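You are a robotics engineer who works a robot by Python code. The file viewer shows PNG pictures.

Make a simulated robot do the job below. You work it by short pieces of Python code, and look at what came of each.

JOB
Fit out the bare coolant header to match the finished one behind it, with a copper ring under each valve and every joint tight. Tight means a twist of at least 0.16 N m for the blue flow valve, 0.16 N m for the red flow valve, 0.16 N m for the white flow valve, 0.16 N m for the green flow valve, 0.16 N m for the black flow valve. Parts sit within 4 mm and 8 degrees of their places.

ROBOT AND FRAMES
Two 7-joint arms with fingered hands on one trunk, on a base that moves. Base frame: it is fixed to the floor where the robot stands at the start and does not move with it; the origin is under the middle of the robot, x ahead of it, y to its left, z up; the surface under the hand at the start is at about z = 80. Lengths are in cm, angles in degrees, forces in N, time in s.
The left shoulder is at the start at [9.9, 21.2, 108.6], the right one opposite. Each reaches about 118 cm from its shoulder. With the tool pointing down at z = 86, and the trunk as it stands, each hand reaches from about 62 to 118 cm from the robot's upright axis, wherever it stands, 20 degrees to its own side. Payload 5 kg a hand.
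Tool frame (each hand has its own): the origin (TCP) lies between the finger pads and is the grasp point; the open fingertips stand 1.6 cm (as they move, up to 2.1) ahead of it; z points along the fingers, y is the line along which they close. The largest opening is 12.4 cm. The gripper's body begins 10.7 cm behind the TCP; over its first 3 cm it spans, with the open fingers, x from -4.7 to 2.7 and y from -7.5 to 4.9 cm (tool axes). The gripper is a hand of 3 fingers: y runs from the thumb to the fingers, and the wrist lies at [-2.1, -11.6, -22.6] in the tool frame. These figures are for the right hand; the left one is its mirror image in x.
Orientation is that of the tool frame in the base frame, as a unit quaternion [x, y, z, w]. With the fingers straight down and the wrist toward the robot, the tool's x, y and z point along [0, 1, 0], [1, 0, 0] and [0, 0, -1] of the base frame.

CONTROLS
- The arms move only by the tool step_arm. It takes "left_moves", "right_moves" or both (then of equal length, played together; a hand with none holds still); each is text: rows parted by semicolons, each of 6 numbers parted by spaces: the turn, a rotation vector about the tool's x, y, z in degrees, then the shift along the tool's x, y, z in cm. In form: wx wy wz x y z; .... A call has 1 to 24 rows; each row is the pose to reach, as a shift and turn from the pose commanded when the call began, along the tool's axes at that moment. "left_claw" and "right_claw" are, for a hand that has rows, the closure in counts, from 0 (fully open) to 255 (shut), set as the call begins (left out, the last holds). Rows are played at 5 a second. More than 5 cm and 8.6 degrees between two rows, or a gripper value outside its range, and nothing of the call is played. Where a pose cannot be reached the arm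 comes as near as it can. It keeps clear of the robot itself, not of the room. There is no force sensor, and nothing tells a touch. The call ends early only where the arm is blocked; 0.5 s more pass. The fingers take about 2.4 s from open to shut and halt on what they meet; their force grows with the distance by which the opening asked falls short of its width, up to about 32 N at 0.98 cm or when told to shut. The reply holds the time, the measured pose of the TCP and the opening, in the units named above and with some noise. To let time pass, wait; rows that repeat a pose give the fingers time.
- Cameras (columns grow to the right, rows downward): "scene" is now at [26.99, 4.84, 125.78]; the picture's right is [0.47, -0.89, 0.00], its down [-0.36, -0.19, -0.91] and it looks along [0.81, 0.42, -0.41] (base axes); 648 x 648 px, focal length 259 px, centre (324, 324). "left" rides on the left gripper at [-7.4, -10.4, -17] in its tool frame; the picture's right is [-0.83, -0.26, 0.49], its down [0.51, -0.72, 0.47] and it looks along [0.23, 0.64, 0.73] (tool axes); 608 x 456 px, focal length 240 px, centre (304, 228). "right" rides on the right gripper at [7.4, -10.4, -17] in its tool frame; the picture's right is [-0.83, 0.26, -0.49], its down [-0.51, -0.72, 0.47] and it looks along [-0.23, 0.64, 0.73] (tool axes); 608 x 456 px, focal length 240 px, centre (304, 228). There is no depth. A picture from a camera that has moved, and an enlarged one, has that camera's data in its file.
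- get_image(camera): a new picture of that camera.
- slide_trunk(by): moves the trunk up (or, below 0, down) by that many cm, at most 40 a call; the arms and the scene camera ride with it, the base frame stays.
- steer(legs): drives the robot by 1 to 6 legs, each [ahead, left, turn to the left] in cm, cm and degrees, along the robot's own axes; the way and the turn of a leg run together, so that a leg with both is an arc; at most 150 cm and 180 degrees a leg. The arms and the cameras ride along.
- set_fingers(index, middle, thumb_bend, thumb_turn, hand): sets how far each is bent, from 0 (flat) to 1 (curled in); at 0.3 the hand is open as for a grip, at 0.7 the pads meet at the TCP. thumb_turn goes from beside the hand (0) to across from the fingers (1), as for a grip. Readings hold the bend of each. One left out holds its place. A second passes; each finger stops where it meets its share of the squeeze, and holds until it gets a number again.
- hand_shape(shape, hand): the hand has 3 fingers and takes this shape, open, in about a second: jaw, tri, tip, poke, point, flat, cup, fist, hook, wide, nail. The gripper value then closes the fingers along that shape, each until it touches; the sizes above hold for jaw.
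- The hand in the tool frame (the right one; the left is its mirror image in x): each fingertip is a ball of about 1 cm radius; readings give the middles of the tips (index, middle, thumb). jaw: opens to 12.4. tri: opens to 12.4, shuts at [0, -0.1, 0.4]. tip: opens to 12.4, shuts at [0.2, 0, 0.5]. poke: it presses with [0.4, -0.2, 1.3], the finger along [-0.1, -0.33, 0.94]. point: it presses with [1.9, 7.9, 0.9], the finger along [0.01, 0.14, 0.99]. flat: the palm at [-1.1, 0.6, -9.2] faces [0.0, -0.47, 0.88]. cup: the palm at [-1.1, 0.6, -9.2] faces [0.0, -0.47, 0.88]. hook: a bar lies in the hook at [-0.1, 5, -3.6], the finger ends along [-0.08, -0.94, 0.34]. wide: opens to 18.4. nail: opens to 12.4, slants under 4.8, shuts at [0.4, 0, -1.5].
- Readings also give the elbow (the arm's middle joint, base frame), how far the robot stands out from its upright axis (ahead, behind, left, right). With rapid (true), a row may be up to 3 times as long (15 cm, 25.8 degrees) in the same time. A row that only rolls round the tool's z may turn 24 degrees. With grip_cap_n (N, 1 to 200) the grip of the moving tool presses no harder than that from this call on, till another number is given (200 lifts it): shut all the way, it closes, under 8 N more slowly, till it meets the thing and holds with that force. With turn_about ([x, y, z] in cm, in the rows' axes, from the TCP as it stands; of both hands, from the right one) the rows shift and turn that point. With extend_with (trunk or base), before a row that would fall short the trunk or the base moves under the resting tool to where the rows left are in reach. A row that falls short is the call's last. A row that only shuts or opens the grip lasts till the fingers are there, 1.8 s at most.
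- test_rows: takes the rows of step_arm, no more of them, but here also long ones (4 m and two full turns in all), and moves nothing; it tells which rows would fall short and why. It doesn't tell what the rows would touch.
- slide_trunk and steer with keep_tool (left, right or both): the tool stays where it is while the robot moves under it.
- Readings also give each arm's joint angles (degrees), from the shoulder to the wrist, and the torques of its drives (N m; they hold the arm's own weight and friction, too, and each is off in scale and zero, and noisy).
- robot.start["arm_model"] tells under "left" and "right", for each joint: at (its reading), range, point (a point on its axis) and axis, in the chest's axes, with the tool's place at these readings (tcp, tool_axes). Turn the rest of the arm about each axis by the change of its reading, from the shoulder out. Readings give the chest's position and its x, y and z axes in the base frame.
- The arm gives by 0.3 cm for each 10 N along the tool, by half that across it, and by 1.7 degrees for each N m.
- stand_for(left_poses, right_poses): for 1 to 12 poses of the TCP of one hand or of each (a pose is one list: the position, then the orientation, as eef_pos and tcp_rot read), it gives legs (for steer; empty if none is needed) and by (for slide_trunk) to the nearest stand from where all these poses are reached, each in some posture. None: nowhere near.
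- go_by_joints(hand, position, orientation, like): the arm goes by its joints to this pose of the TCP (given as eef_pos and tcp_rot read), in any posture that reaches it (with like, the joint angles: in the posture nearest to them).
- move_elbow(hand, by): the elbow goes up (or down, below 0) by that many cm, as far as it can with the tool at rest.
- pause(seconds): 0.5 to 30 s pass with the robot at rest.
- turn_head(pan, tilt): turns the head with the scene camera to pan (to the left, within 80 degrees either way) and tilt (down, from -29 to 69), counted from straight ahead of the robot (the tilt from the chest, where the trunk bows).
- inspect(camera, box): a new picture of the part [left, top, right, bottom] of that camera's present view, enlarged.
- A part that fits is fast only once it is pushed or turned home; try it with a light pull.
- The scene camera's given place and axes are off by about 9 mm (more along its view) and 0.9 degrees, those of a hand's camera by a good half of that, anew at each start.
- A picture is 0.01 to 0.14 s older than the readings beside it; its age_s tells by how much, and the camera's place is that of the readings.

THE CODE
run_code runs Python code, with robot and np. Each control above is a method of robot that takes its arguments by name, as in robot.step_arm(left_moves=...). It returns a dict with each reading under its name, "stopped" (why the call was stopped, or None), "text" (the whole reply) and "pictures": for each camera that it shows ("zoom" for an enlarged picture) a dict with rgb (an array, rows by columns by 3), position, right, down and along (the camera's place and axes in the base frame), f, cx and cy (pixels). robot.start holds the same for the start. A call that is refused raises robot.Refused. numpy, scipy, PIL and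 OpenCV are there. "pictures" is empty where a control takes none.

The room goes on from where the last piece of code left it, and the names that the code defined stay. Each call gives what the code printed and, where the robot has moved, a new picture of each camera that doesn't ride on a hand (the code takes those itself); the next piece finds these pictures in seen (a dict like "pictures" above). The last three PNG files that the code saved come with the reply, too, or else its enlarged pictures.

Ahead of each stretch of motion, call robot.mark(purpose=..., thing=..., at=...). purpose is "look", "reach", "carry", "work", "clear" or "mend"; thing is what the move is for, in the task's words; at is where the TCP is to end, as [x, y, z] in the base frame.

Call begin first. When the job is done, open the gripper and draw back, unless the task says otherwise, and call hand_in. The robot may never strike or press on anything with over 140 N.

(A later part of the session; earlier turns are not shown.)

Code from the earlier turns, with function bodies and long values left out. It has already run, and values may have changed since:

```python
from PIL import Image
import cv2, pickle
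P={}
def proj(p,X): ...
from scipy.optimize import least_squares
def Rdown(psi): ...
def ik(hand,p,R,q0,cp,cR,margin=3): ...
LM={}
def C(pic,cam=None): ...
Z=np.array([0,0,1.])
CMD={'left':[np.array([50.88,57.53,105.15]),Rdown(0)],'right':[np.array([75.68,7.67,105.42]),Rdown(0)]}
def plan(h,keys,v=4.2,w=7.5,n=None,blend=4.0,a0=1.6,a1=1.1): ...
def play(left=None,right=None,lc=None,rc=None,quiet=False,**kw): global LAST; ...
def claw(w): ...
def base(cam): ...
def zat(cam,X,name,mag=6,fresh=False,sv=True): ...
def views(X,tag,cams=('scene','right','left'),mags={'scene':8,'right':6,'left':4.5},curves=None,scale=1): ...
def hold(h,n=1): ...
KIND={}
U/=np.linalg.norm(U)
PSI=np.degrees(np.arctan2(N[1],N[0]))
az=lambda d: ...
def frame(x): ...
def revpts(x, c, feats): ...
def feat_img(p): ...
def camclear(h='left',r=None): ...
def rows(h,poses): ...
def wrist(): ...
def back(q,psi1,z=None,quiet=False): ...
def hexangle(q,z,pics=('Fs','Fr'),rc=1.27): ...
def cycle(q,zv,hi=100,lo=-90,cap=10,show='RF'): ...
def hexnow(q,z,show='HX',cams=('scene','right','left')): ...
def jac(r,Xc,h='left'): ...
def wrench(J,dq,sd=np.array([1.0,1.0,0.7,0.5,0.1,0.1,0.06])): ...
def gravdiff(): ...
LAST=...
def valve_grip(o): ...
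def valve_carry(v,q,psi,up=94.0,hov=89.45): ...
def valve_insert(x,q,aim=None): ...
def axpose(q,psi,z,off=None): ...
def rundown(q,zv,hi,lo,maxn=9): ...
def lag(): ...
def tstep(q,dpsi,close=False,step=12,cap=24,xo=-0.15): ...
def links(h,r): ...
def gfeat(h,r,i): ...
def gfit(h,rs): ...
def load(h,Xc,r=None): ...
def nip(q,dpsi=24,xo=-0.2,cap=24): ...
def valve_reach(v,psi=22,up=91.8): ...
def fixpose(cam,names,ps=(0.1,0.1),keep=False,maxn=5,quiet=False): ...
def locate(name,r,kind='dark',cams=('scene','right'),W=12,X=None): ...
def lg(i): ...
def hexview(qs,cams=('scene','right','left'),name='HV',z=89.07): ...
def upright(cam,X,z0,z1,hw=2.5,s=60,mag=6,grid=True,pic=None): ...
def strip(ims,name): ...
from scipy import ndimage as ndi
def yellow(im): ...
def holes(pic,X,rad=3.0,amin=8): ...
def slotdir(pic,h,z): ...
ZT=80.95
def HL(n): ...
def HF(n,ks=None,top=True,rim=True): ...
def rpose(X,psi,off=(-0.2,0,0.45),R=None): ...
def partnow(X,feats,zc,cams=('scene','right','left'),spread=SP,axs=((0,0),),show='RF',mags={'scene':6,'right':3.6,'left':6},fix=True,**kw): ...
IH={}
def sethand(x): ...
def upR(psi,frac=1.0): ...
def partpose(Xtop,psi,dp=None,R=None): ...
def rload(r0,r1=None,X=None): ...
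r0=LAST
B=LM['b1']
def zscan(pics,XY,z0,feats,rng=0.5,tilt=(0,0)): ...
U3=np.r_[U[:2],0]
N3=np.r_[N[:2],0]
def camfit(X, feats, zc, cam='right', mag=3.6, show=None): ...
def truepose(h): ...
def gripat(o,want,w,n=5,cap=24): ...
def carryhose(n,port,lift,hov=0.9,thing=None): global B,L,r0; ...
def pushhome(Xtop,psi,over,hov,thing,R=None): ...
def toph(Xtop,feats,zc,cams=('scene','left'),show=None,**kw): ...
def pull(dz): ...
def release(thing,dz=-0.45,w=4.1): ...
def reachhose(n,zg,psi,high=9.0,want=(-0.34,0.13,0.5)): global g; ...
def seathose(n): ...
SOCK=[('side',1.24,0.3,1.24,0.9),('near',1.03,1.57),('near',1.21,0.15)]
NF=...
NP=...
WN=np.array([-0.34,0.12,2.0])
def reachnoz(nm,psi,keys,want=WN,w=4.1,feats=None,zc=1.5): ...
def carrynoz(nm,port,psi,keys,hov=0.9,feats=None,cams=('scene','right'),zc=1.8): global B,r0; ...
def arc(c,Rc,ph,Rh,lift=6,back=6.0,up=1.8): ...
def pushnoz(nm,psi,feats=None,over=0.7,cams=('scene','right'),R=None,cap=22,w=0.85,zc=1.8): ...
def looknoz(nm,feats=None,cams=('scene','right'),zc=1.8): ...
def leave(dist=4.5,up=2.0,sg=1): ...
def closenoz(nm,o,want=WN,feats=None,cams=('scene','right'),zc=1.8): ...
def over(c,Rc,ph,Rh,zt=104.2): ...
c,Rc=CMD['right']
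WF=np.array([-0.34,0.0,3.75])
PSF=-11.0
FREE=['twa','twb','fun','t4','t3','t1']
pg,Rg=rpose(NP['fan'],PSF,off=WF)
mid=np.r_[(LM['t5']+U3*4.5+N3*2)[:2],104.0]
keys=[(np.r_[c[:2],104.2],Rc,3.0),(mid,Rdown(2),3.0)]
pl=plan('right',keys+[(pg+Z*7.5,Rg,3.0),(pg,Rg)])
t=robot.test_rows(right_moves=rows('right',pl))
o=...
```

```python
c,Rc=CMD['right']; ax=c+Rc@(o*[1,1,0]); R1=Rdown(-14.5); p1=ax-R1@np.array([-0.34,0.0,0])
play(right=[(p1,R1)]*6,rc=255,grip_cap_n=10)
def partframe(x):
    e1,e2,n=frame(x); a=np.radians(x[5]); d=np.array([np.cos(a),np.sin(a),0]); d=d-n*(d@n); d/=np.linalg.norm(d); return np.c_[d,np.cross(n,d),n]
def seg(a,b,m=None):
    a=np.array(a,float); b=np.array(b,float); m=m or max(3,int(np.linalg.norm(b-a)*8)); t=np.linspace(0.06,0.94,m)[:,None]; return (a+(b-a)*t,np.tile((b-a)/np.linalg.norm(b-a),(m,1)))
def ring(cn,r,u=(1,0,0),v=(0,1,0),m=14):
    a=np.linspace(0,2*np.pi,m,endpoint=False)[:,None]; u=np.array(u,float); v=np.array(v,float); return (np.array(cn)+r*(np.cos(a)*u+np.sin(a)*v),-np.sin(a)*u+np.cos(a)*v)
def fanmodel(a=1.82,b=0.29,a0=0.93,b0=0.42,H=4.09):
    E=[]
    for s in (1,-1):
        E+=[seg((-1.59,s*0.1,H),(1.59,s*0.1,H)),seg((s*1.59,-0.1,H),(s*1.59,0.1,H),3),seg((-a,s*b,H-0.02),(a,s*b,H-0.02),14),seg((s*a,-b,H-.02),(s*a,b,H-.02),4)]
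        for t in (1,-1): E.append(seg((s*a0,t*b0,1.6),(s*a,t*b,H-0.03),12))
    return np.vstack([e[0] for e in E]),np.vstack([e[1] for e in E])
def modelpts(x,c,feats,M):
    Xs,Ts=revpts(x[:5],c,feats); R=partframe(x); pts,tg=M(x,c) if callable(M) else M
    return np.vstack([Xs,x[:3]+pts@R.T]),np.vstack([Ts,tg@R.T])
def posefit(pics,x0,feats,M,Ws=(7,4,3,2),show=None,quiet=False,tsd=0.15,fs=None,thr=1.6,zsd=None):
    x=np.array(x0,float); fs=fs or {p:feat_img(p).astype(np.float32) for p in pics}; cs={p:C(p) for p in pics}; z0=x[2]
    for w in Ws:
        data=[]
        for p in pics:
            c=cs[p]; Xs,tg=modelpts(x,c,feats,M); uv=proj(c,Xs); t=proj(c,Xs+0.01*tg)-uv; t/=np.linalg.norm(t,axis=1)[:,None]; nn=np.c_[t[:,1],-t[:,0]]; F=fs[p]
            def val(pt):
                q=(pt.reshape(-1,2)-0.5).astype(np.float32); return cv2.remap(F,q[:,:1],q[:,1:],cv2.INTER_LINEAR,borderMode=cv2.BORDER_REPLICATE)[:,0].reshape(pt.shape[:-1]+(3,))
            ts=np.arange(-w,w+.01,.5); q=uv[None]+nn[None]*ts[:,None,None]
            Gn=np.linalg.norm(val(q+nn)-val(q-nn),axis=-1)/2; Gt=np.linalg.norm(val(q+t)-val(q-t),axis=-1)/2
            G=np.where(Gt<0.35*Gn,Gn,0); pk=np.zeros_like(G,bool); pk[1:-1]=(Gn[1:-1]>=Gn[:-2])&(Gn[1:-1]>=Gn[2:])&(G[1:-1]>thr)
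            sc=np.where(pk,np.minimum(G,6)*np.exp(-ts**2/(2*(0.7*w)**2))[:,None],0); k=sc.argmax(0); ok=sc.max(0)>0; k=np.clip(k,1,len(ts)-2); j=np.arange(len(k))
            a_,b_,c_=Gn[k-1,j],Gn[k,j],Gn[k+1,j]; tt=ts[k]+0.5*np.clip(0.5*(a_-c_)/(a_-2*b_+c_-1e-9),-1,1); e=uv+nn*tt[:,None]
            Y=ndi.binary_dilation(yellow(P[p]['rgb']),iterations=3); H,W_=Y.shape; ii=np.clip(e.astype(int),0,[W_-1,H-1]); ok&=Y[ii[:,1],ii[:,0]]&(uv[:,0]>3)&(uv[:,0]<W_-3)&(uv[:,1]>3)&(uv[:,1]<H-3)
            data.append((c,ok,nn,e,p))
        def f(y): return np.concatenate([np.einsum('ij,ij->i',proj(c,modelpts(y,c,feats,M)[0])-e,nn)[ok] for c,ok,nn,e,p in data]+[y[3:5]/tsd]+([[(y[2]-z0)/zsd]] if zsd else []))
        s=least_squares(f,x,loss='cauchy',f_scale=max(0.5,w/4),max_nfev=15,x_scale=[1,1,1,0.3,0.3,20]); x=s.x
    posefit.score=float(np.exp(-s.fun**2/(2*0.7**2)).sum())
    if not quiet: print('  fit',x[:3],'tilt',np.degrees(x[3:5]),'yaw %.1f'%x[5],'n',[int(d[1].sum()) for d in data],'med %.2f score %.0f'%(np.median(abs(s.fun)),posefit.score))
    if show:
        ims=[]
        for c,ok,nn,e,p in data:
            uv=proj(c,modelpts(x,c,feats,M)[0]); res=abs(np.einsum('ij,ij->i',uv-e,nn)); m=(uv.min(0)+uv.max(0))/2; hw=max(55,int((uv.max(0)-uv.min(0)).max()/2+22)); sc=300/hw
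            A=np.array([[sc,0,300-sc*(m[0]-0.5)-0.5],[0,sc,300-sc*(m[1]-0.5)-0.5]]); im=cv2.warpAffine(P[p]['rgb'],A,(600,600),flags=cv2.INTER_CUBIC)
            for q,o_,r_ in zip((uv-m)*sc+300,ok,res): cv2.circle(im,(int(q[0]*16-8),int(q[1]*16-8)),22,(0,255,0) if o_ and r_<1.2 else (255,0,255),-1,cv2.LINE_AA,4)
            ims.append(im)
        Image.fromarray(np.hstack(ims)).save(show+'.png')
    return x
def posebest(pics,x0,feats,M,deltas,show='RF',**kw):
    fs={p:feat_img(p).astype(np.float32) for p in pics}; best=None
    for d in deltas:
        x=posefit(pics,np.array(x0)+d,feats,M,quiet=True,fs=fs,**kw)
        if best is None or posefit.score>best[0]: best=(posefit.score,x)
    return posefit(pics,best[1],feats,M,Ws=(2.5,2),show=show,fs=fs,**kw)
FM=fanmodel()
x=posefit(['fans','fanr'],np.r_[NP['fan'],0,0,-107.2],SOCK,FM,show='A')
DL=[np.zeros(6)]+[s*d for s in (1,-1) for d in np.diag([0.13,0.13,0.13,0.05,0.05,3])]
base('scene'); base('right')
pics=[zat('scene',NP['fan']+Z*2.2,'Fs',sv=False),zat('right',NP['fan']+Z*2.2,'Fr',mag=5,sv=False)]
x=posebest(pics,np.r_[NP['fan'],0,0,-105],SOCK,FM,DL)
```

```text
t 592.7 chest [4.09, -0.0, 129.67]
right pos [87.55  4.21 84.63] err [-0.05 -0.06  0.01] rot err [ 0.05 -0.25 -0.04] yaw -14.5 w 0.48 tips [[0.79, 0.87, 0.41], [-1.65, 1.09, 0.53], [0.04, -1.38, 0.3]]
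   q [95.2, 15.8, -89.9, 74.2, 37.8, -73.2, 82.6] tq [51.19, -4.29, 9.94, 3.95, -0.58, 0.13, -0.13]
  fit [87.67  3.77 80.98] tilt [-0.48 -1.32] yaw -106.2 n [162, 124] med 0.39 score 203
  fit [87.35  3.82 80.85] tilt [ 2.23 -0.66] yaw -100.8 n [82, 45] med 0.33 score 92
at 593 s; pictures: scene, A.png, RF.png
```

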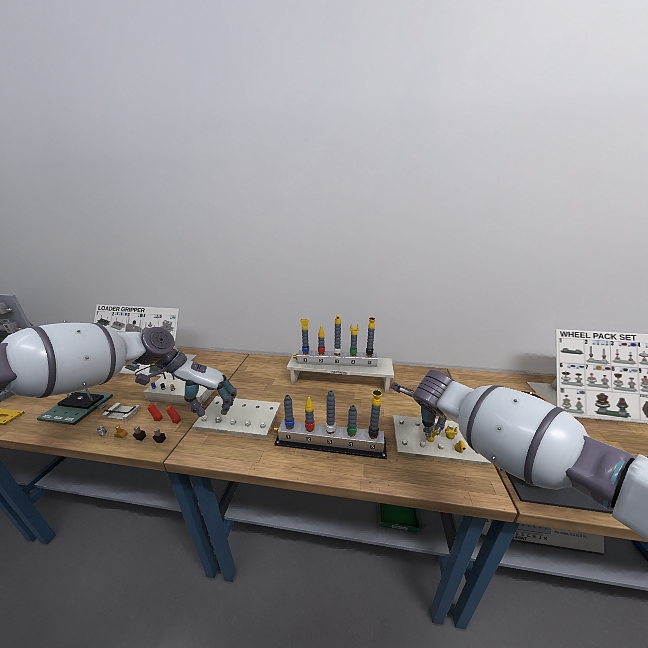

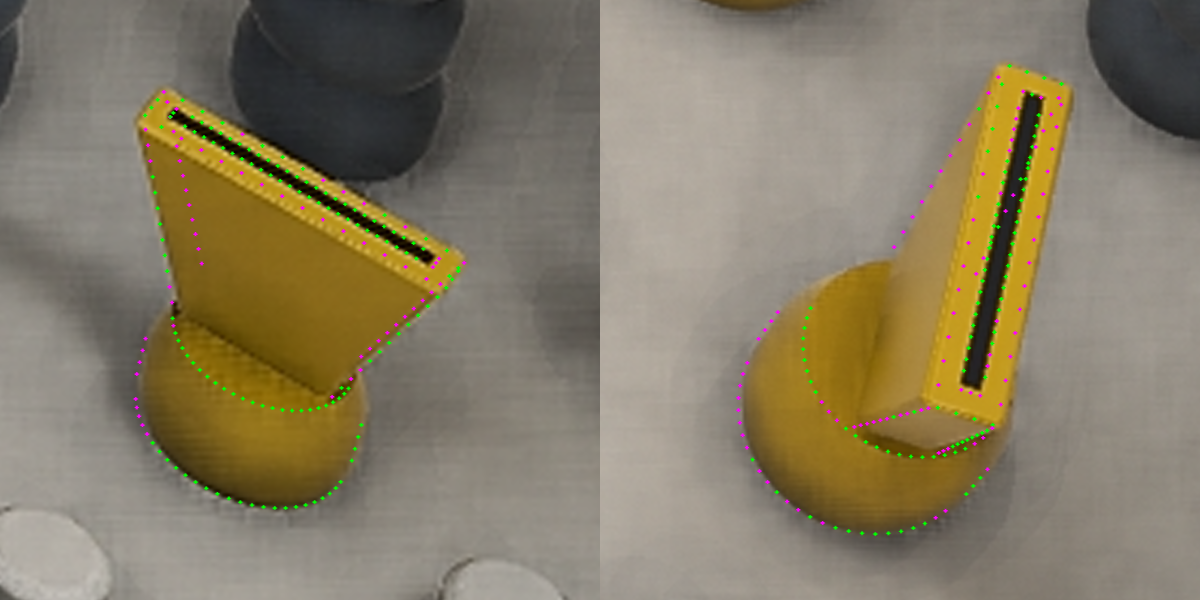

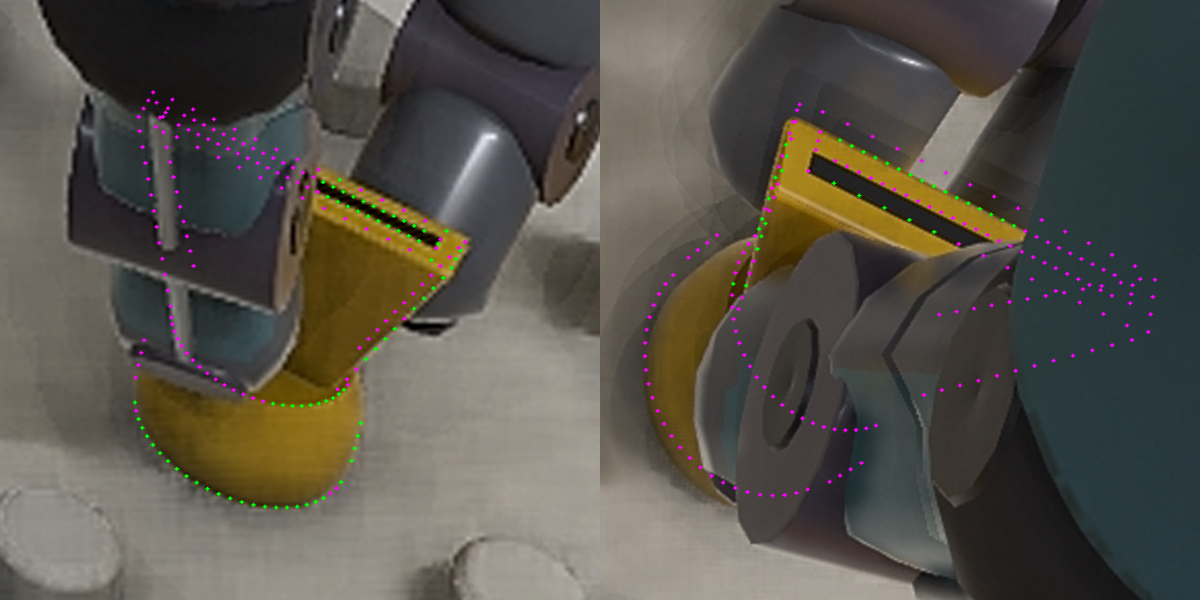

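```python
FM=fanmodel(a=1.85,b=0.35,a0=0.92,b0=0.36)
x=posefit(['fans','fanr'],np.r_[NP['fan'],0,0,-107.2],SOCK,FM)
DL=[np.zeros(6)]+[s*d for s in (1,-1) for d in np.diag([0.13,0.13,0.13,0.05,0.05,3])]+[s*d for s in (1,-1) for d in np.diag([0.28,0.28,0,0,0,0])[:2]]
x=posebest(pics,np.r_[87.45,3.8,ZT,0,0,-103],SOCK,FM,DL,zsd=0.03)
def sethand6(x):
    sethand(x[:5]); pt,Rt=truepose('right'); IH['e']=Rt.T@partframe(x)[:,0]; print('  e in tool',IH['e'],'angle %.1f'%np.degrees(np.arctan2(IH['e'][1],IH['e'][0])))
sethand6(x)
```

```text
fit [87.67  3.76 80.96] tilt [-0.08 -0.84] yaw -106.9 n [173, 139] med 0.38 score 221
  fit [87.4   3.81 80.8 ] tilt [ 1.96 -0.2 ] yaw -99.8 n [84, 46] med 0.34 score 99
  true-cmd [-0.01 -0.19 -0.19] top in tool [-0.31 -0.12  3.63] axis [ 0.01  0.04 -1.  ]
  e in tool [-1.    0.08 -0.  ] angle 175.4
at 593 s; pictures: RF.png
```

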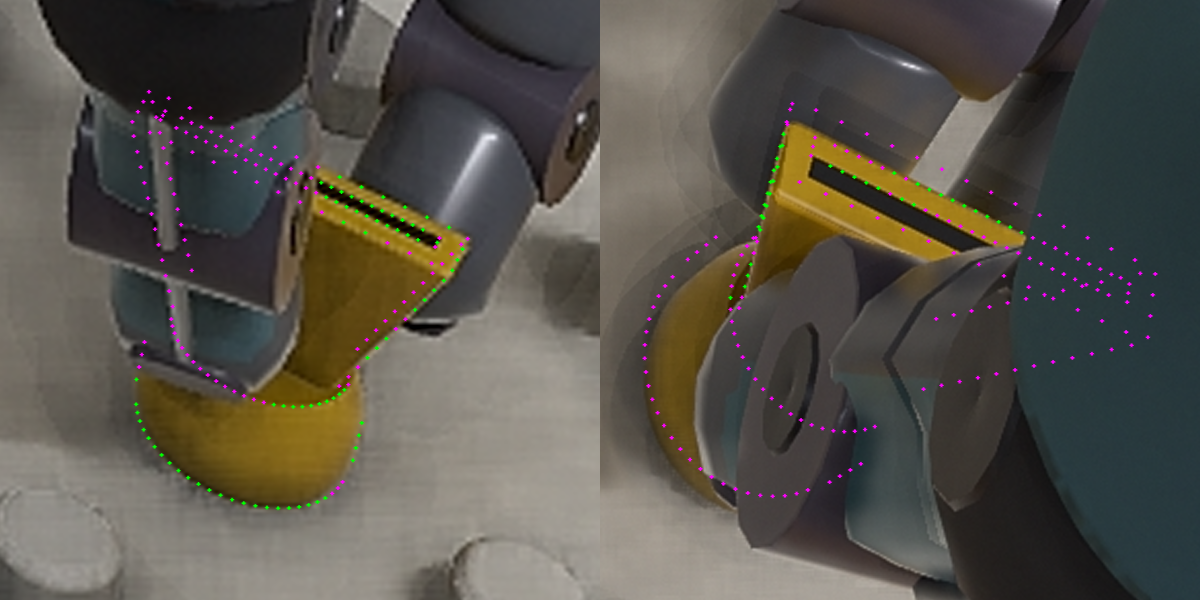

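```python
IH['top']=np.array([-0.33,-0.25,3.75]); AZU=np.degrees(np.arctan2(U[1],U[0]))
def psifor(az):
    # yaw of the hand that lays the part's own direction on this azimuth
    psi=PSI
    for k in range(4):
        d=upR(psi)@IH['e']; psi+=((az-np.degrees(np.arctan2(d[1],d[0])))+180)%360-180
    return psi
def look6(X,az,feats,M,cams,zc=2.2,DL=DL,**kw):
    for cam in cams: fixpose(cam,FREE,maxn=5,quiet=cam!='right')
    if 'right' not in cams: fixpose('right',FREE,maxn=5)
    pics=[zat(cam,np.array(X)+Z*zc,'F'+cam[0],mag={'scene':6,'right':5,'left':6}[cam],sv=False) for cam in cams]
    return posebest(pics,np.r_[X,0,0,az],feats,M,DL,**kw)
def carry6(nm,port,az,keys,feats,M,cams,hov=0.9):
    global B,r0
    B=LM['t%d'%port]; psi=psifor(az); Xh=B+Z*hov; ph,Rh=partpose(Xh,psi,dp=np.array([0.1,-0.06,0.08])); c,Rc=CMD['right']
    pl=plan('right',keys(c,Rc,ph,Rh)+[(ph,Rh)]); print(len(pl),'psi %.1f'%psi)
    t=robot.test_rows(right_moves=rows('right',pl[:24]))
    if 'every row is in reach' not in t['text']: print(t['text']); return
    robot.mark(purpose='carry',thing=nm+' nozzle',at=(ph-Z*(hov+1.3)).round(1).tolist())
    play(right=pl); r0=LAST
    x=look6(Xh,az,feats,M,cams); sethand6(x); print('bottom',x[:3],'ball',B,'az want %.1f'%az); return x
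LM['cn']=np.r_[LM['t2'][:2],92.25+4.68]; KIND['cn']=KIND['cone']
FREE=['t3','t4','fun','cn','twa','twb']
x=carry6('fan',1,AZU,lambda c,Rc,ph,Rh: [(np.r_[c[:2],106.0],Rdown(-8),4.5),(np.r_[ph[:2],106.0],Rh,3.0)],SOCK,FM,('scene','right','left'))
```

```text
20 psi 14.9
t 597.2 chest [3.92, 0.07, 129.76]
right pos [ 68.56  43.46 101.18] err [ 0.08 -0.13 -0.01] rot err [ 0.16 -0.38 -0.12] yaw 14.8 w 0.37 tips [[0.91, 0.88, 0.48], [-1.65, 1.09, 0.53], [0.04, -1.38, 0.3]]
   q [105.0, -14.4, -88.9, 72.2, 44.5, -78.6, 75.6] tq [46.46, -4.88, 9.85, 2.47, -0.5, 0.23, -0.23]
  fix right [ 0.02  0.02  0.03  0.04  0.03 -0.03] ['t3', 't4'] max res 0.4
  fit [68.53 43.16 97.53] tilt [ 0.68 -0.09] yaw -72.1 n [105, 77, 71] med 0.34 score 193
  true-cmd [ 0.1  -0.07  0.11] top in tool [-0.37 -0.3   3.75] axis [ 0.01  0.05 -1.  ]
  e in tool [-1.    0.05 -0.  ] angle 176.9
bottom [68.53 43.16 97.53] ball [68.55 43.21 96.61] az want -70.5
at 597 s; pictures: scene, RF.png
```

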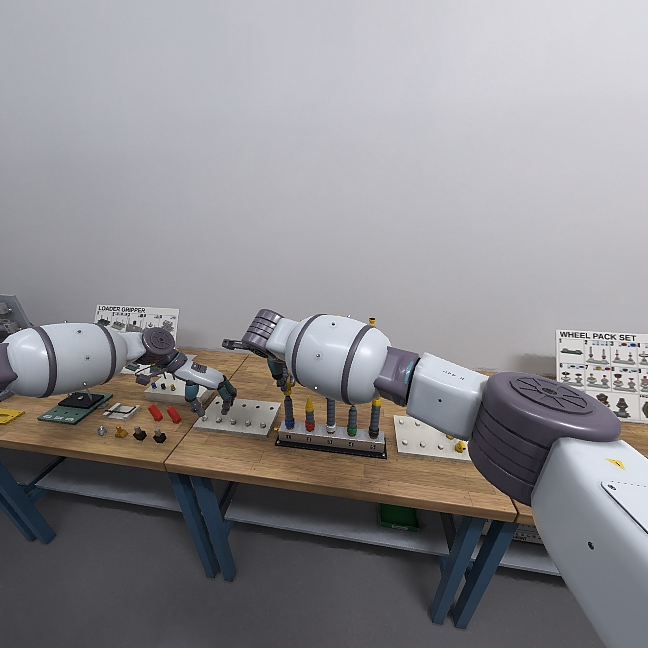

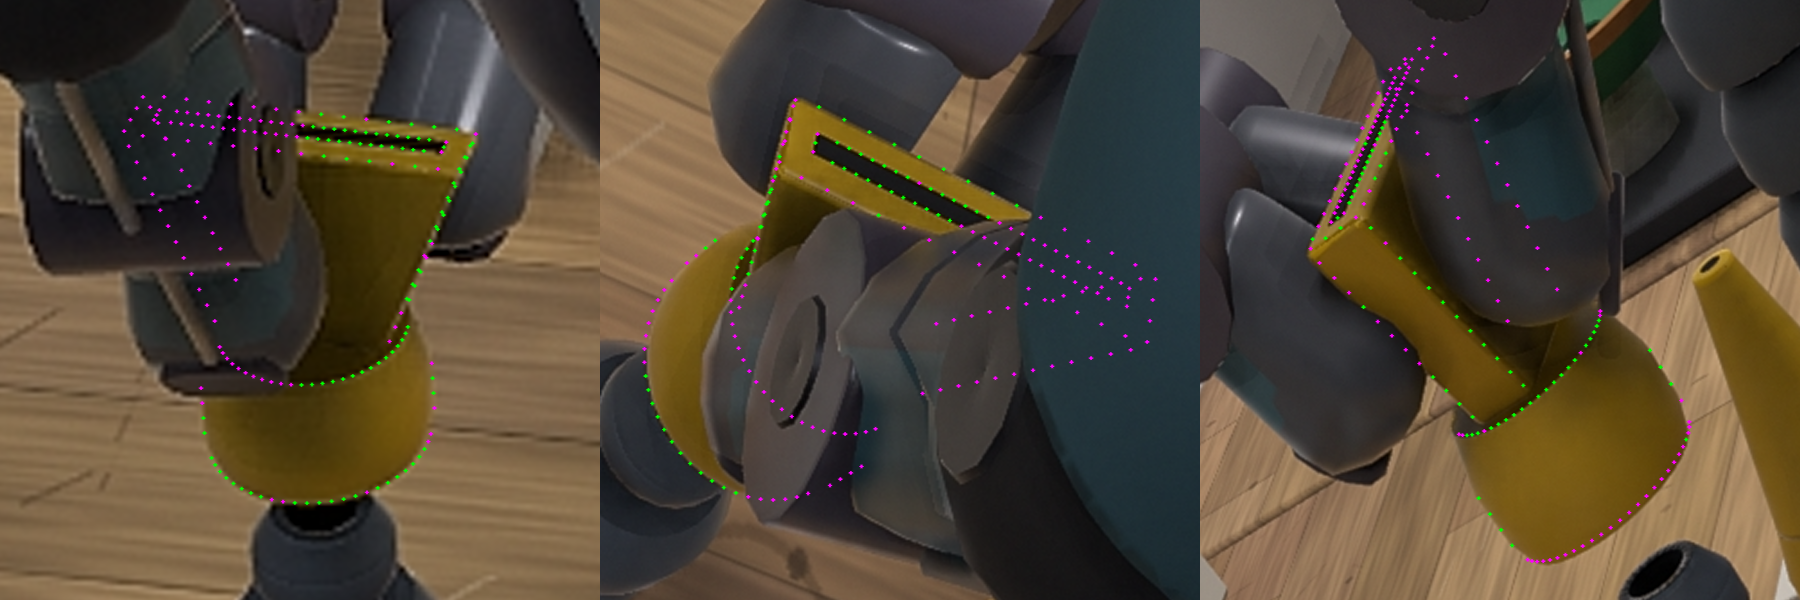

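```python
def push6(nm,az,feats,M,cams,rc,cap,over=0.7):
    psi=psifor(az); Xs=B-Z*1.30; pa,Ra=partpose(Xs+Z*1.55,psi); pb,Rb=partpose(Xs-Z*over,psi)
    robot.mark(purpose='work',thing=nm+' nozzle',at=pb.round(1).tolist())
    play(right=plan('right',[(pa,Ra,0.3),(pb,Rb)],v=0.7,a0=0.4,a1=0.25),rc=rc,grip_cap_n=cap); print('load',rload(r0))
    return see6(az,feats,M,cams)
DZ=[np.zeros(6)]+[np.array([0,0,z,0,0,0]) for z in (-0.12,0.15,0.3,0.5)]+[s*d for s in (1,-1) for d in np.diag([0.13,0.13,0,0,0,4])[[0,1,5]]]
def see6(az,feats,M,cams):
    Xs=B-Z*1.30; x=look6(Xs,az,feats,M,cams,DL=DZ); sethand6(x); print('bottom',x[:3],'want',Xs,'az want %.1f'%az); return x
x=push6('fan',AZU,SOCK,FM,('scene','right','left'),255,24)
```

```text
t 598.8 chest [3.92, -0.05, 129.75]
right pos [68.5  43.61 98.73] err [ 0.06 -0.03  0.46] rot err [ 0.15 -0.33 -0.09] yaw 16.3 w 0.37 tips [[0.65, 0.87, 0.55], [-1.57, 1.04, 0.27], [-0.01, -1.31, 0.24]]
   q [103.1, -14.2, -90.1, 72.4, 42.2, -76.5, 75.3] tq [38.72, -3.5, 7.6, 1.68, -0.13, -0.9, -0.31]
load [ 0.32 -2.31 -6.32 -0.03 -0.06 -0.2 ]
  no fix for scene
  fix right [ 0.03 -0.01  0.1   0.07  0.03 -0.03] ['t3', 't4'] max res 0.8
  fit [68.61 43.13 95.21] tilt [-2.17  1.82] yaw -73.8 n [101, 67, 20] med 0.37 score 135
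  true-cmd [0.06 0.01 0.59] top in tool [-0.55 -0.26  3.63] axis [ 0.05  0.03 -1.  ]
  e in tool [-1.   -0.   -0.05] angle -179.9
bottom [68.61 43.13 95.21] want [68.55 43.21 95.31] az want -70.5
at 599 s; pictures: scene, RF.png
```

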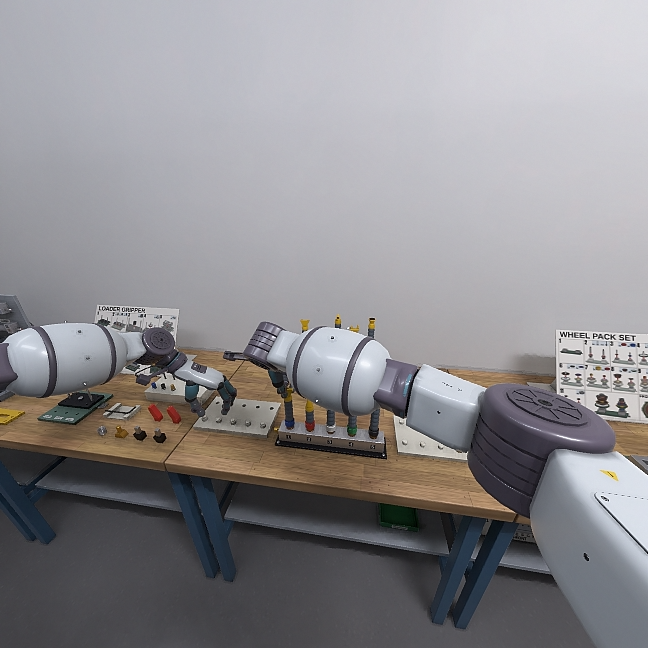

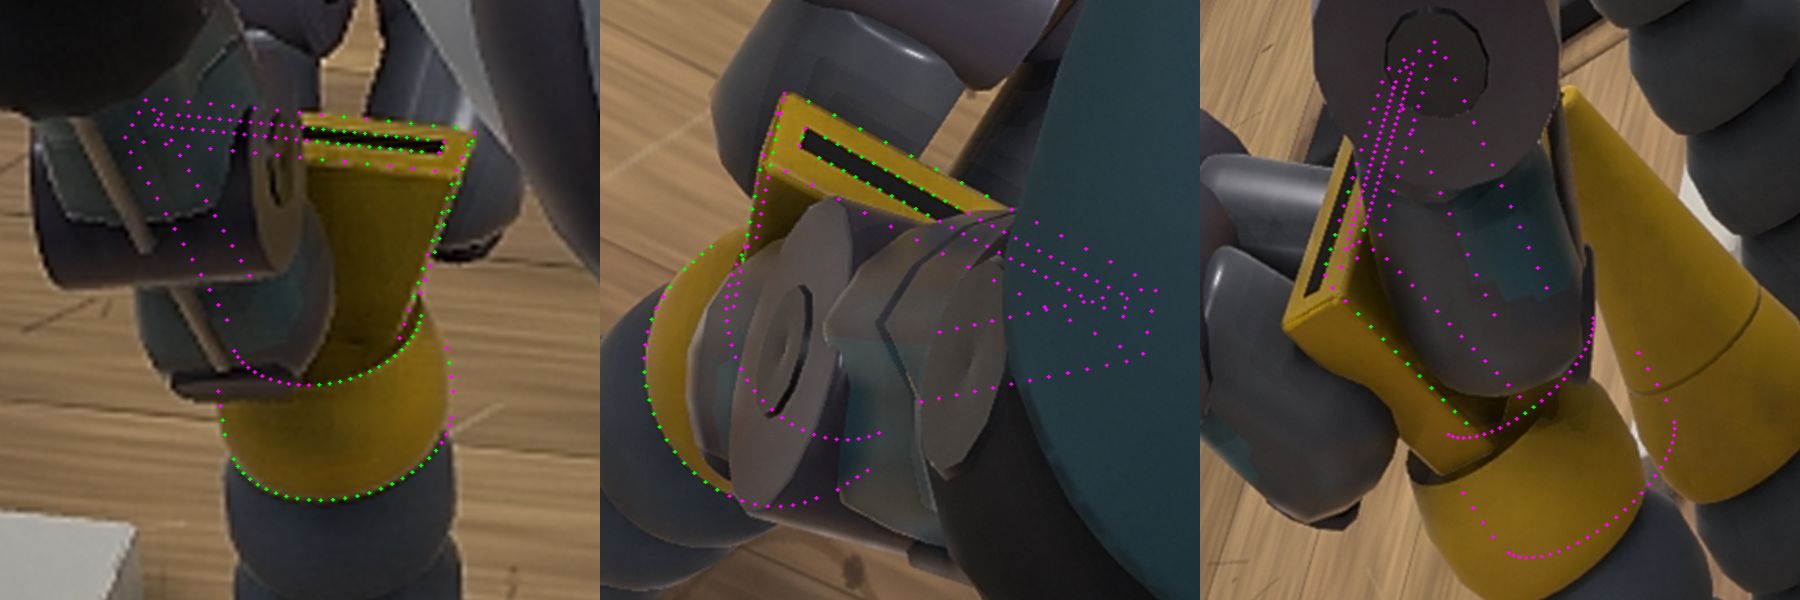

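```python
pull(1.15); x=see6(AZU,SOCK,FM,('scene','right'))
print(zscan(['Fs','Fr'],B[:2],B[2]-1.3,SOCK))
```

```text
t 599.6 chest [4.14, -0.0, 129.73]
right pos [68.55 43.6  99.  ] err [ 0.11 -0.04 -0.42] rot err [ 0.04 -0.1  -0.02] yaw 16.4 w 0.29 tips [[0.65, 0.87, 0.55], [-1.68, 0.95, 0.42], [-0.01, -1.31, 0.24]]
   q [103.2, -14.1, -89.8, 72.7, 42.3, -77.0, 75.1] tq [50.43, -6.23, 14.84, 2.14, -1.2, 0.7, -0.12]
load [-0.02  0.41  7.43  0.    0.04  0.  ]
  no fix for scene
  fix right [ 0.09 -0.05  0.26  0.01 -0.03 -0.01] ['t3', 't4'] max res 0.6
  fit [68.59 43.2  95.23] tilt [-0.89 -0.37] yaw -73.6 n [105, 73] med 0.33 score 134
  true-cmd [ 0.07 -0.05 -0.33] top in tool [-0.43 -0.25  3.84] axis [ 0.    0.04 -1.  ]
  e in tool [-1.  0. -0.] angle 180.0
bottom [68.59 43.2  95.23] want [68.55 43.21 95.31] az want -70.5
[95.21, 95.3]
at 600 s; pictures: scene, RF.png
```

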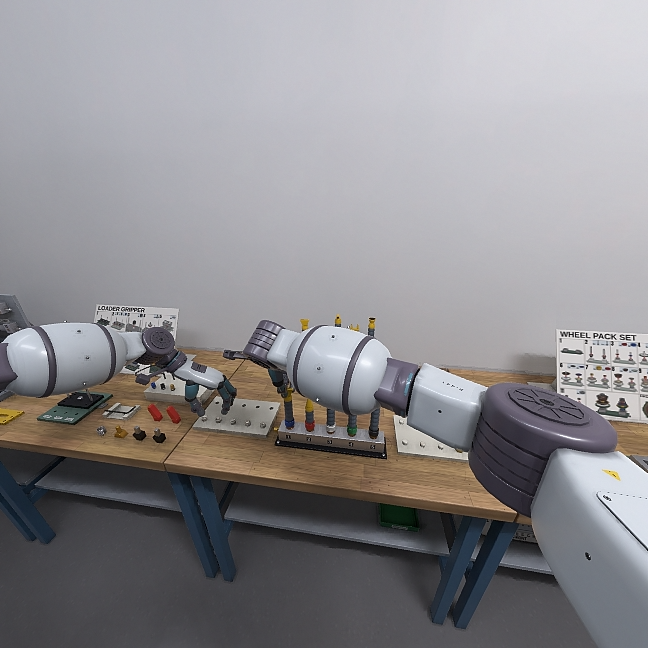

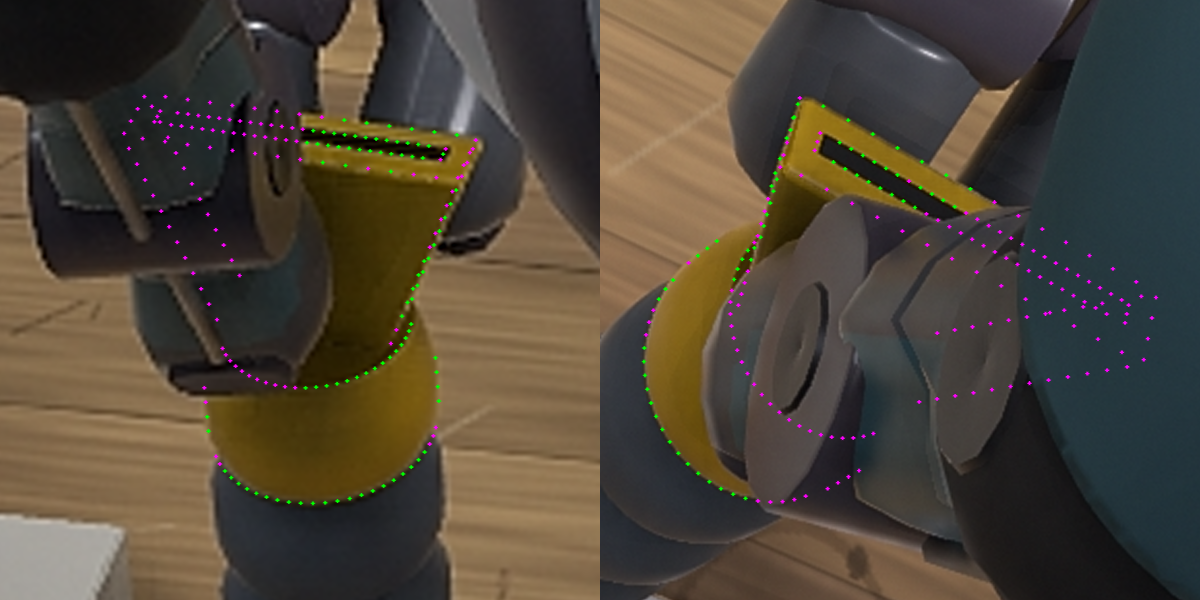

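```python
def cat(E): return np.vstack([e[0] for e in E]),np.vstack([e[1] for e in E])
def EM(x,c,Lm=2.4,H=3.3,r=0.59):
    R=partframe(x); v=R.T@(c['position']-x[:3])-[1.5,0,H]; s=np.cross(v,[1,0,0]); s/=np.linalg.norm(s)
    return cat([ring((Lm,0,H),0.385,(0,1,0),(0,0,1),18),ring((Lm-0.02,0,H),r,(0,1,0),(0,0,1),18)]+[seg(np.array([0.75,0,H])+k*r*s,np.array([Lm-0.1,0,H])+k*r*s,16) for k in (1,-1)])
EF=SOCK+[('side',0.92,1.65,0.63,2.25)]
def TM(x,c,H=4.09):
    R=partframe(x); v=R.T@(c['position']-x[:3]); s=np.cross(v,[0,0,1]); s/=np.linalg.norm(s); E=[]
    for k in (1,-1):
        E+=[ring((1.2*k,0,H),0.14,m=10),ring((1.2*k,0,H-0.02),0.28,m=10)]+[seg(np.array([1.2*k,0,2.7])+j*0.435*s,np.array([1.2*k,0,4.0])+j*0.295*s,10) for j in (1,-1)]
    return cat(E)
x=posebest(['elbows','elbowr','elbowl'],np.r_[87.25,-4.28,ZT,0,0,199],EF,EM,DL,show='A'); NP['elbow']=np.r_[x[:2],ZT]; AZE=x[5]
x=posebest(['twins','twinr'],np.r_[NP['twin'],0,0,-70.2],SOCK,TM,DL,show='B')
cp=np.array(LAST['chest position']); cR=np.array(LAST['chest axes']).T; q=np.array(LAST['right_joint angles'])
for psi in (85,95,102):
    for nm,X in (('tray',NP['elbow']),('port3',LM['t3']-Z*1.3)):
        p,R=rpose(X,psi,off=WN); qq,e=ik('right',p,R,np.array([95,20,-85,75,70,-50,-20.]),cp,cR); r=dict(LAST); r['right_joint angles']=qq
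        print(psi,nm,qq.round(0),round(e,2),camclear('right',r))
```

```text
fit [87.31 -4.26 80.94] tilt [-0.96  0.43] yaw 199.9 n [108, 70, 100] med 0.37 score 216
  fit [91.2  -1.48 80.98] tilt [-0.26 -0.58] yaw -69.2 n [113, 89] med 0.30 score 156
85 tray [ 90.  21. -75.  53. 103. -63. -65.] 0.0 (-6.6, 8.9)
85 port3 [ 99.   2. -78.  71.  86. -61. -21.] 0.0 (-3.1, 10.7)
95 tray [ 91.  18. -75.  46. 106. -70. -77.] 0.0 (-7.7, 8.0)
95 port3 [ 98.   0. -75.  67.  92. -66. -35.] 0.0 (-5.2, 9.8)
102 tray [ 91.  15. -72.  41. 105. -76. -85.] 0.01 (-8.2, 7.4)
102 port3 [ 98.  -1. -74.  63.  94. -70. -44.] 0.0 (-6.5, 9.0)
at 600 s; pictures: A.png, B.png
```

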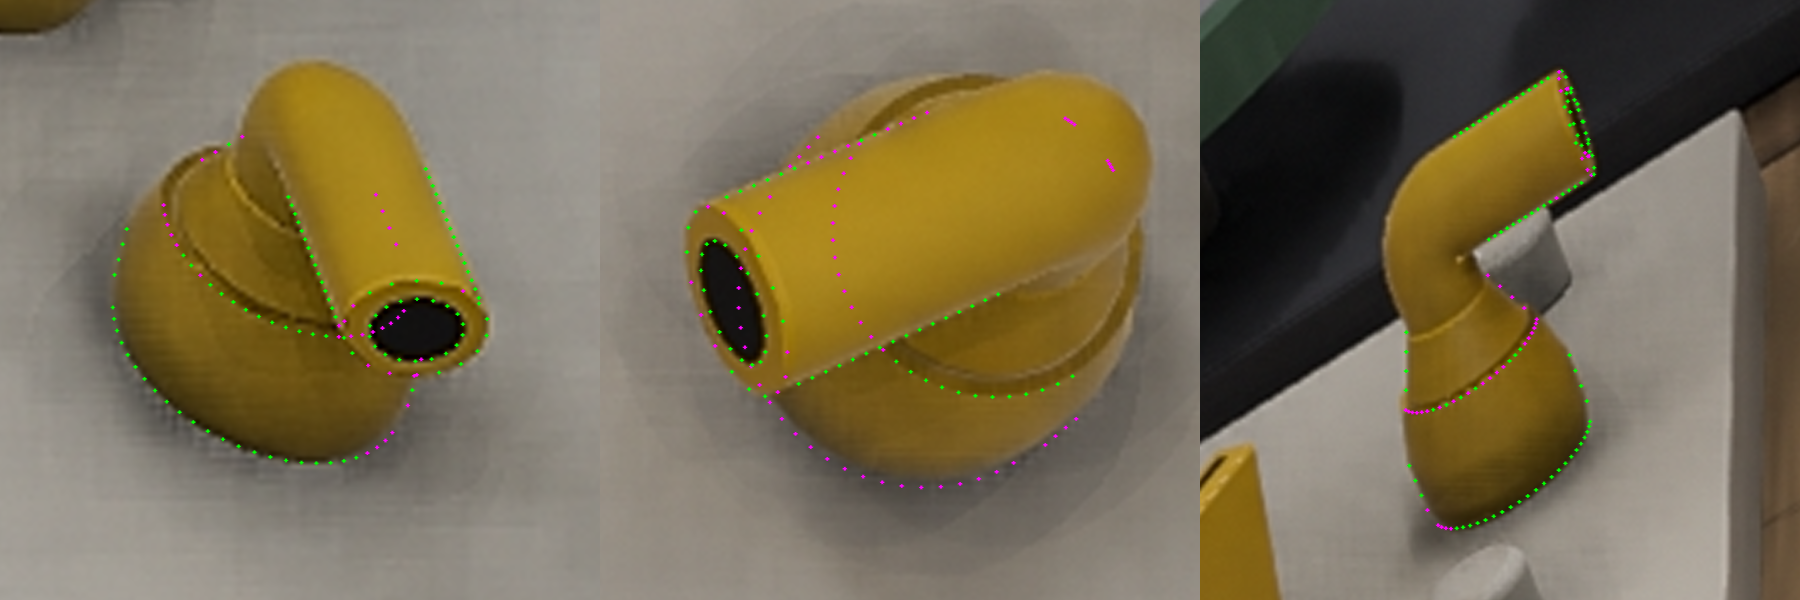

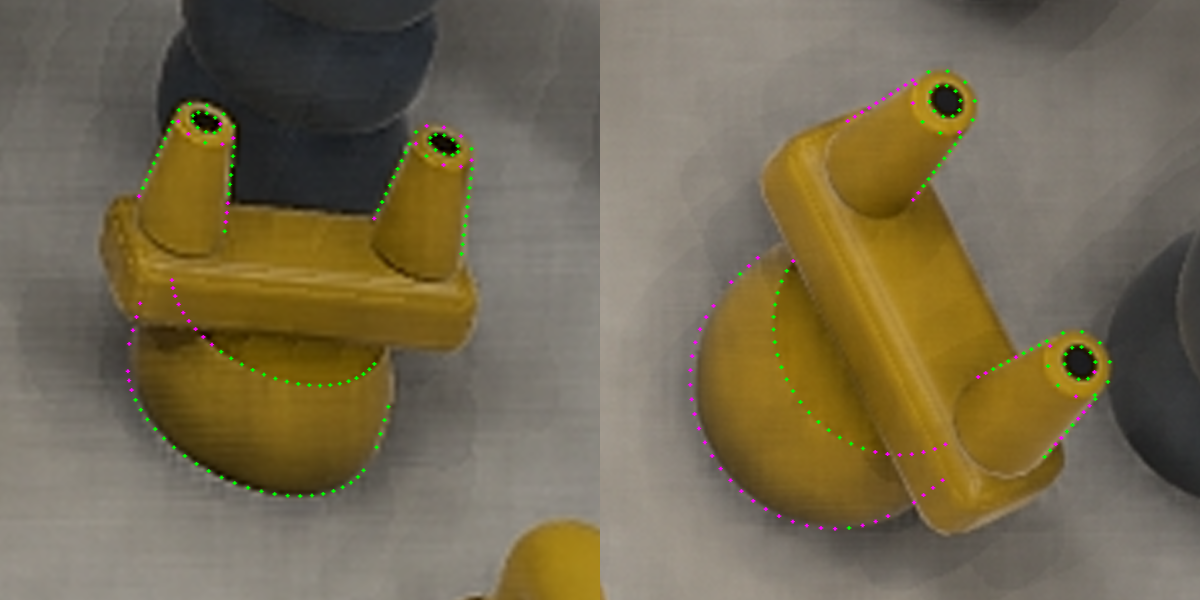

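```python
NP['elbow']=np.array([87.27,-4.26,ZT]); c,Rc=CMD['right']
robot.mark(purpose='clear',thing='fan nozzle',at=np.r_[c[:2],104].round(1).tolist())
play(right=[(c-Z*0.35,Rc)]*3,rc=claw(3.9),quiet=True); print(LAST['t'],LAST['right_grip_width'])
c,Rc=CMD['right']; PSE=94.0; pg,Rg=rpose(NP['elbow'],PSE,off=WN)
keys=[(np.r_[c[:2],104.3],Rc,3.0),(np.r_[(LM['t5']+U3*4.5)[:2],104.0],Rdown(68),3.0)]
pl=plan('right',keys+[(pg+Z*7.5,Rg,3.0),(pg,Rg)]); t=robot.test_rows(right_moves=rows('right',pl[:24])); print(len(pl),t['text'][:200])
FREE=['twa','twb','fun','t4','t3','cn']
if 'every row is in reach' in t['text']:
    robot.mark(purpose='reach',thing='elbow nozzle',at=pg.round(1).tolist())
    play(right=pl); print(camclear('right'))
    x=look6(NP['elbow'],AZE,EF,EM,('scene','right'),zsd=0.02,tsd=0.005)
    pt,Rt=truepose('right'); o=Rt.T@(x[:3]-pt); print('in tool',o,'true-cmd',pt-CMD['right'][0])
    xx=posebest([zat('scene',LM['t1']+Z,'Fs',sv=False),zat('left',LM['t1']+Z,'Fl',sv=False)],np.r_[LM['t1']-Z*1.3,0,0,AZU],SOCK,FM,DZ,show='A')
```

```text
600.7 2.34
20 every row is in reach
right fingertips at the last pose, as now bent (base frame): [[85.9, -1.7, 82.5], [88.3, -1.5, 82.5], [87.1, -7.3, 82.6]]
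t 605.3 chest [3.99, -0.02, 129.58]
right pos [86.84 -4.34 82.88] err [0.02 0.01 0.01] rot err [ 0.23  0.01 -0.1 ] yaw 93.9 w 3.94 tips [[0.86, 2.89, 0.54], [-1.59, 2.83, 0.43], [-0.01, -3.0, 0.35]]
   q [90.3, 17.9, -72.7, 46.5, 104.1, -70.5, -75.8] tq [53.53, -1.11, 7.0, 5.06, 1.0, -0.06, 0.22]
(-7.7, 8.0)
  no fix for right
  fit [87.51 -4.24 80.75] tilt [-1.   -0.03] yaw 200.3 n [100, 25] med 0.26 score 108
in tool [-0.75  0.18  2.  ] true-cmd [-0.04 -0.12 -0.13]
  fit [68.49 43.2  95.39] tilt [ 0.54 -1.46] yaw -72.7 n [161, 138] med 0.45 score 223
at 605 s; pictures: scene, RF.png, A.png
```

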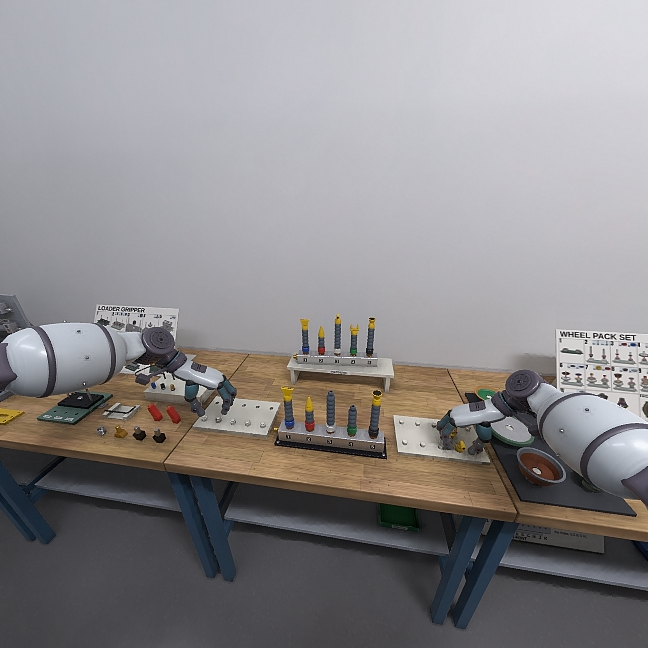

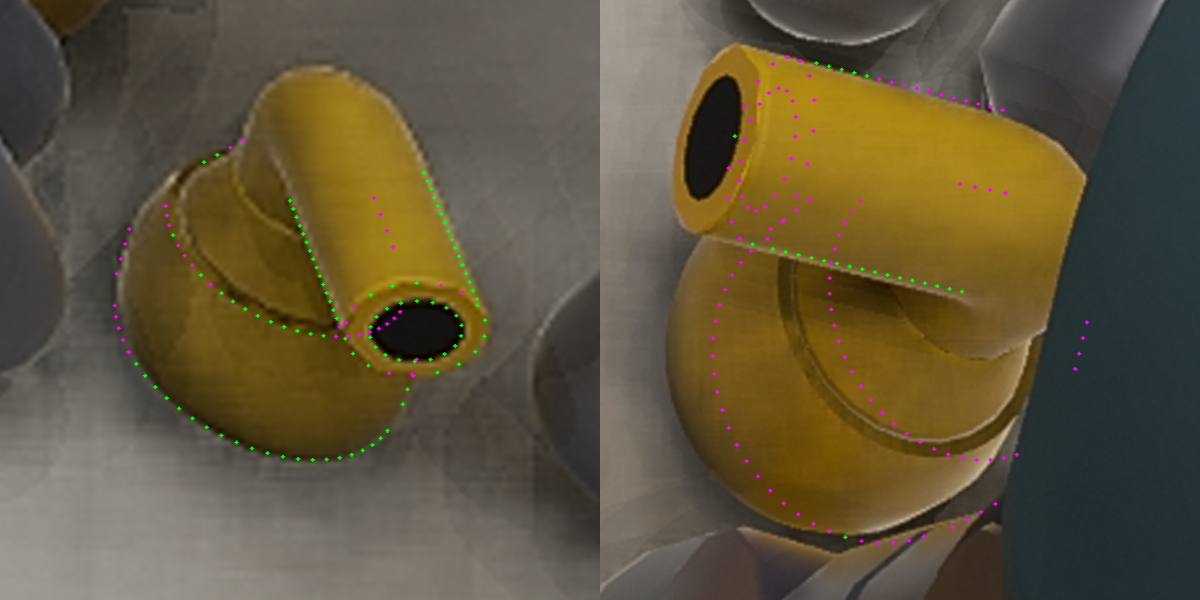

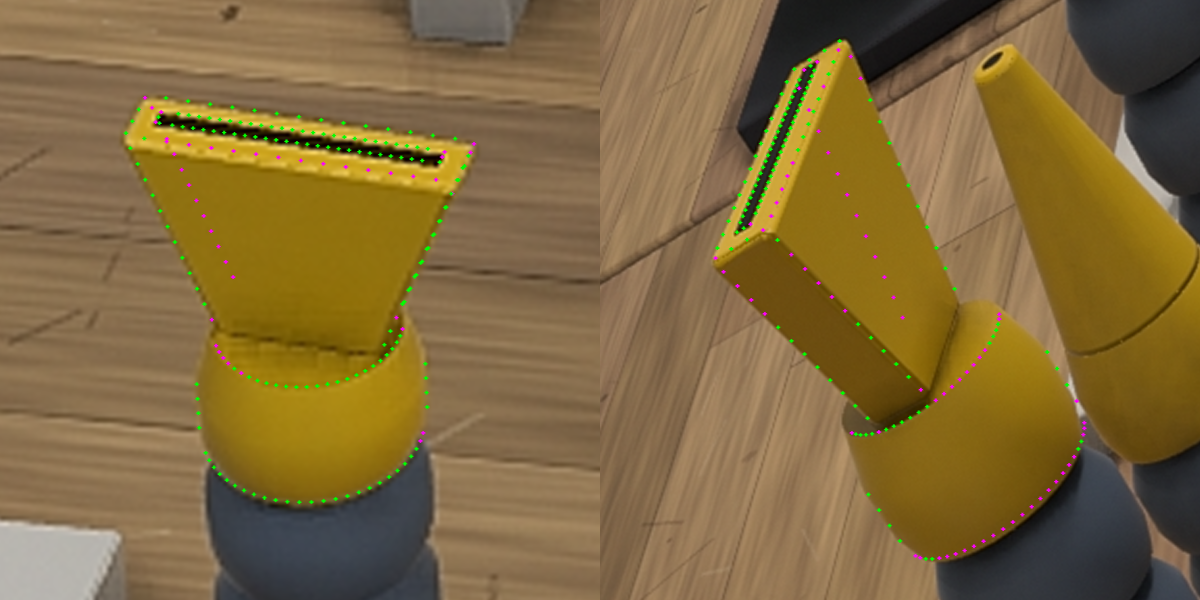

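```python
def camfit6(X,az,feats,M,show='RF',zc=2.0):
    pic=zat('right',np.array(X)+Z*zc,'Fr',mag=5,sv=False)
    D=[np.array([a,b,0,0,0,0]) for a in (-0.2,0,0.2) for b in (-0.2,0,0.2)]
    x=posebest([pic],np.r_[X,0,0,az],feats,M,D,show=show,tsd=0.0005,zsd=0.002)
    pt,Rt=truepose('right'); o=Rt.T@(x[:3]-pt); print('in tool',o,'true-cmd',pt-CMD['right'][0]); return x,o
x,o=camfit6(NP['elbow'],AZE,EF,EM)
```

```text
fit [87.01 -4.46 80.95] tilt [0. 0.] yaw 202.9 n [75] med 0.46 score 53
in tool [-0.23 -0.01  1.79] true-cmd [-0.04 -0.12 -0.13]
at 605 s; pictures: RF.png
```

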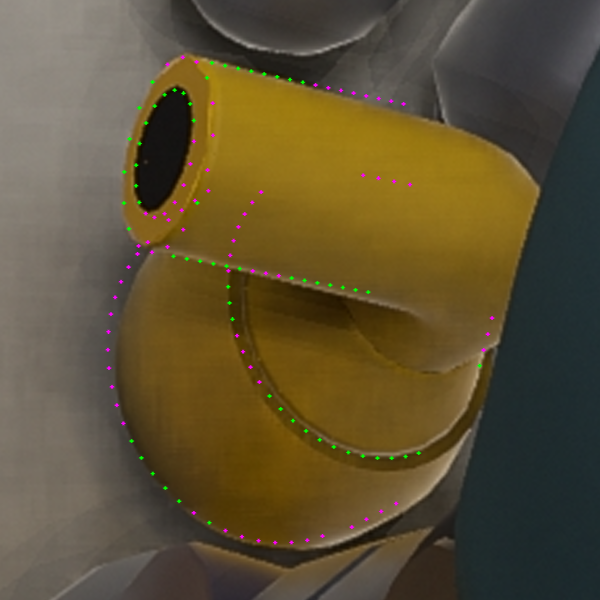

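```python
play(right=hold('right',1),rc=claw(0.85),grip_cap_n=10)
base('scene'); base('right'); fixpose('scene',['twa','twb','fun','t4','t3','cn'],quiet=True)
xs=posebest([zat('scene',NP['elbow']+Z*2,'Fs',sv=False)],np.r_[NP['elbow'],0,0,AZE],EF,EM,DL,show='A',zsd=0.002,tsd=0.01)
x,o=camfit6(NP['elbow'],AZE,EF,EM)
```

```text
t 606.5 chest [4.0, -0.02, 129.57]
right pos [86.85 -4.36 82.86] err [ 0.03 -0.01 -0.01] rot err [ 0.11  0.   -0.1 ] yaw 93.9 w 2.14 tips [[0.8, 1.73, 0.41], [-1.61, 1.97, 0.49], [-0.01, -1.81, 0.24]]
   q [90.3, 17.9, -72.7, 46.6, 104.0, -70.4, -75.7] tq [54.4, -2.12, 8.29, 5.39, 1.09, -0.47, 0.06]
  fit [87.18 -4.13 81.08] tilt [0.57 1.75] yaw 197.7 n [86] med 0.20 score 77
  fit [87.12 -4.36 80.95] tilt [-0. -0.] yaw 195.2 n [70] med 0.32 score 59
in tool [-0.35  0.11  1.77] true-cmd [-0.04 -0.14 -0.15]
at 607 s; pictures: scene, A.png, RF.png
```

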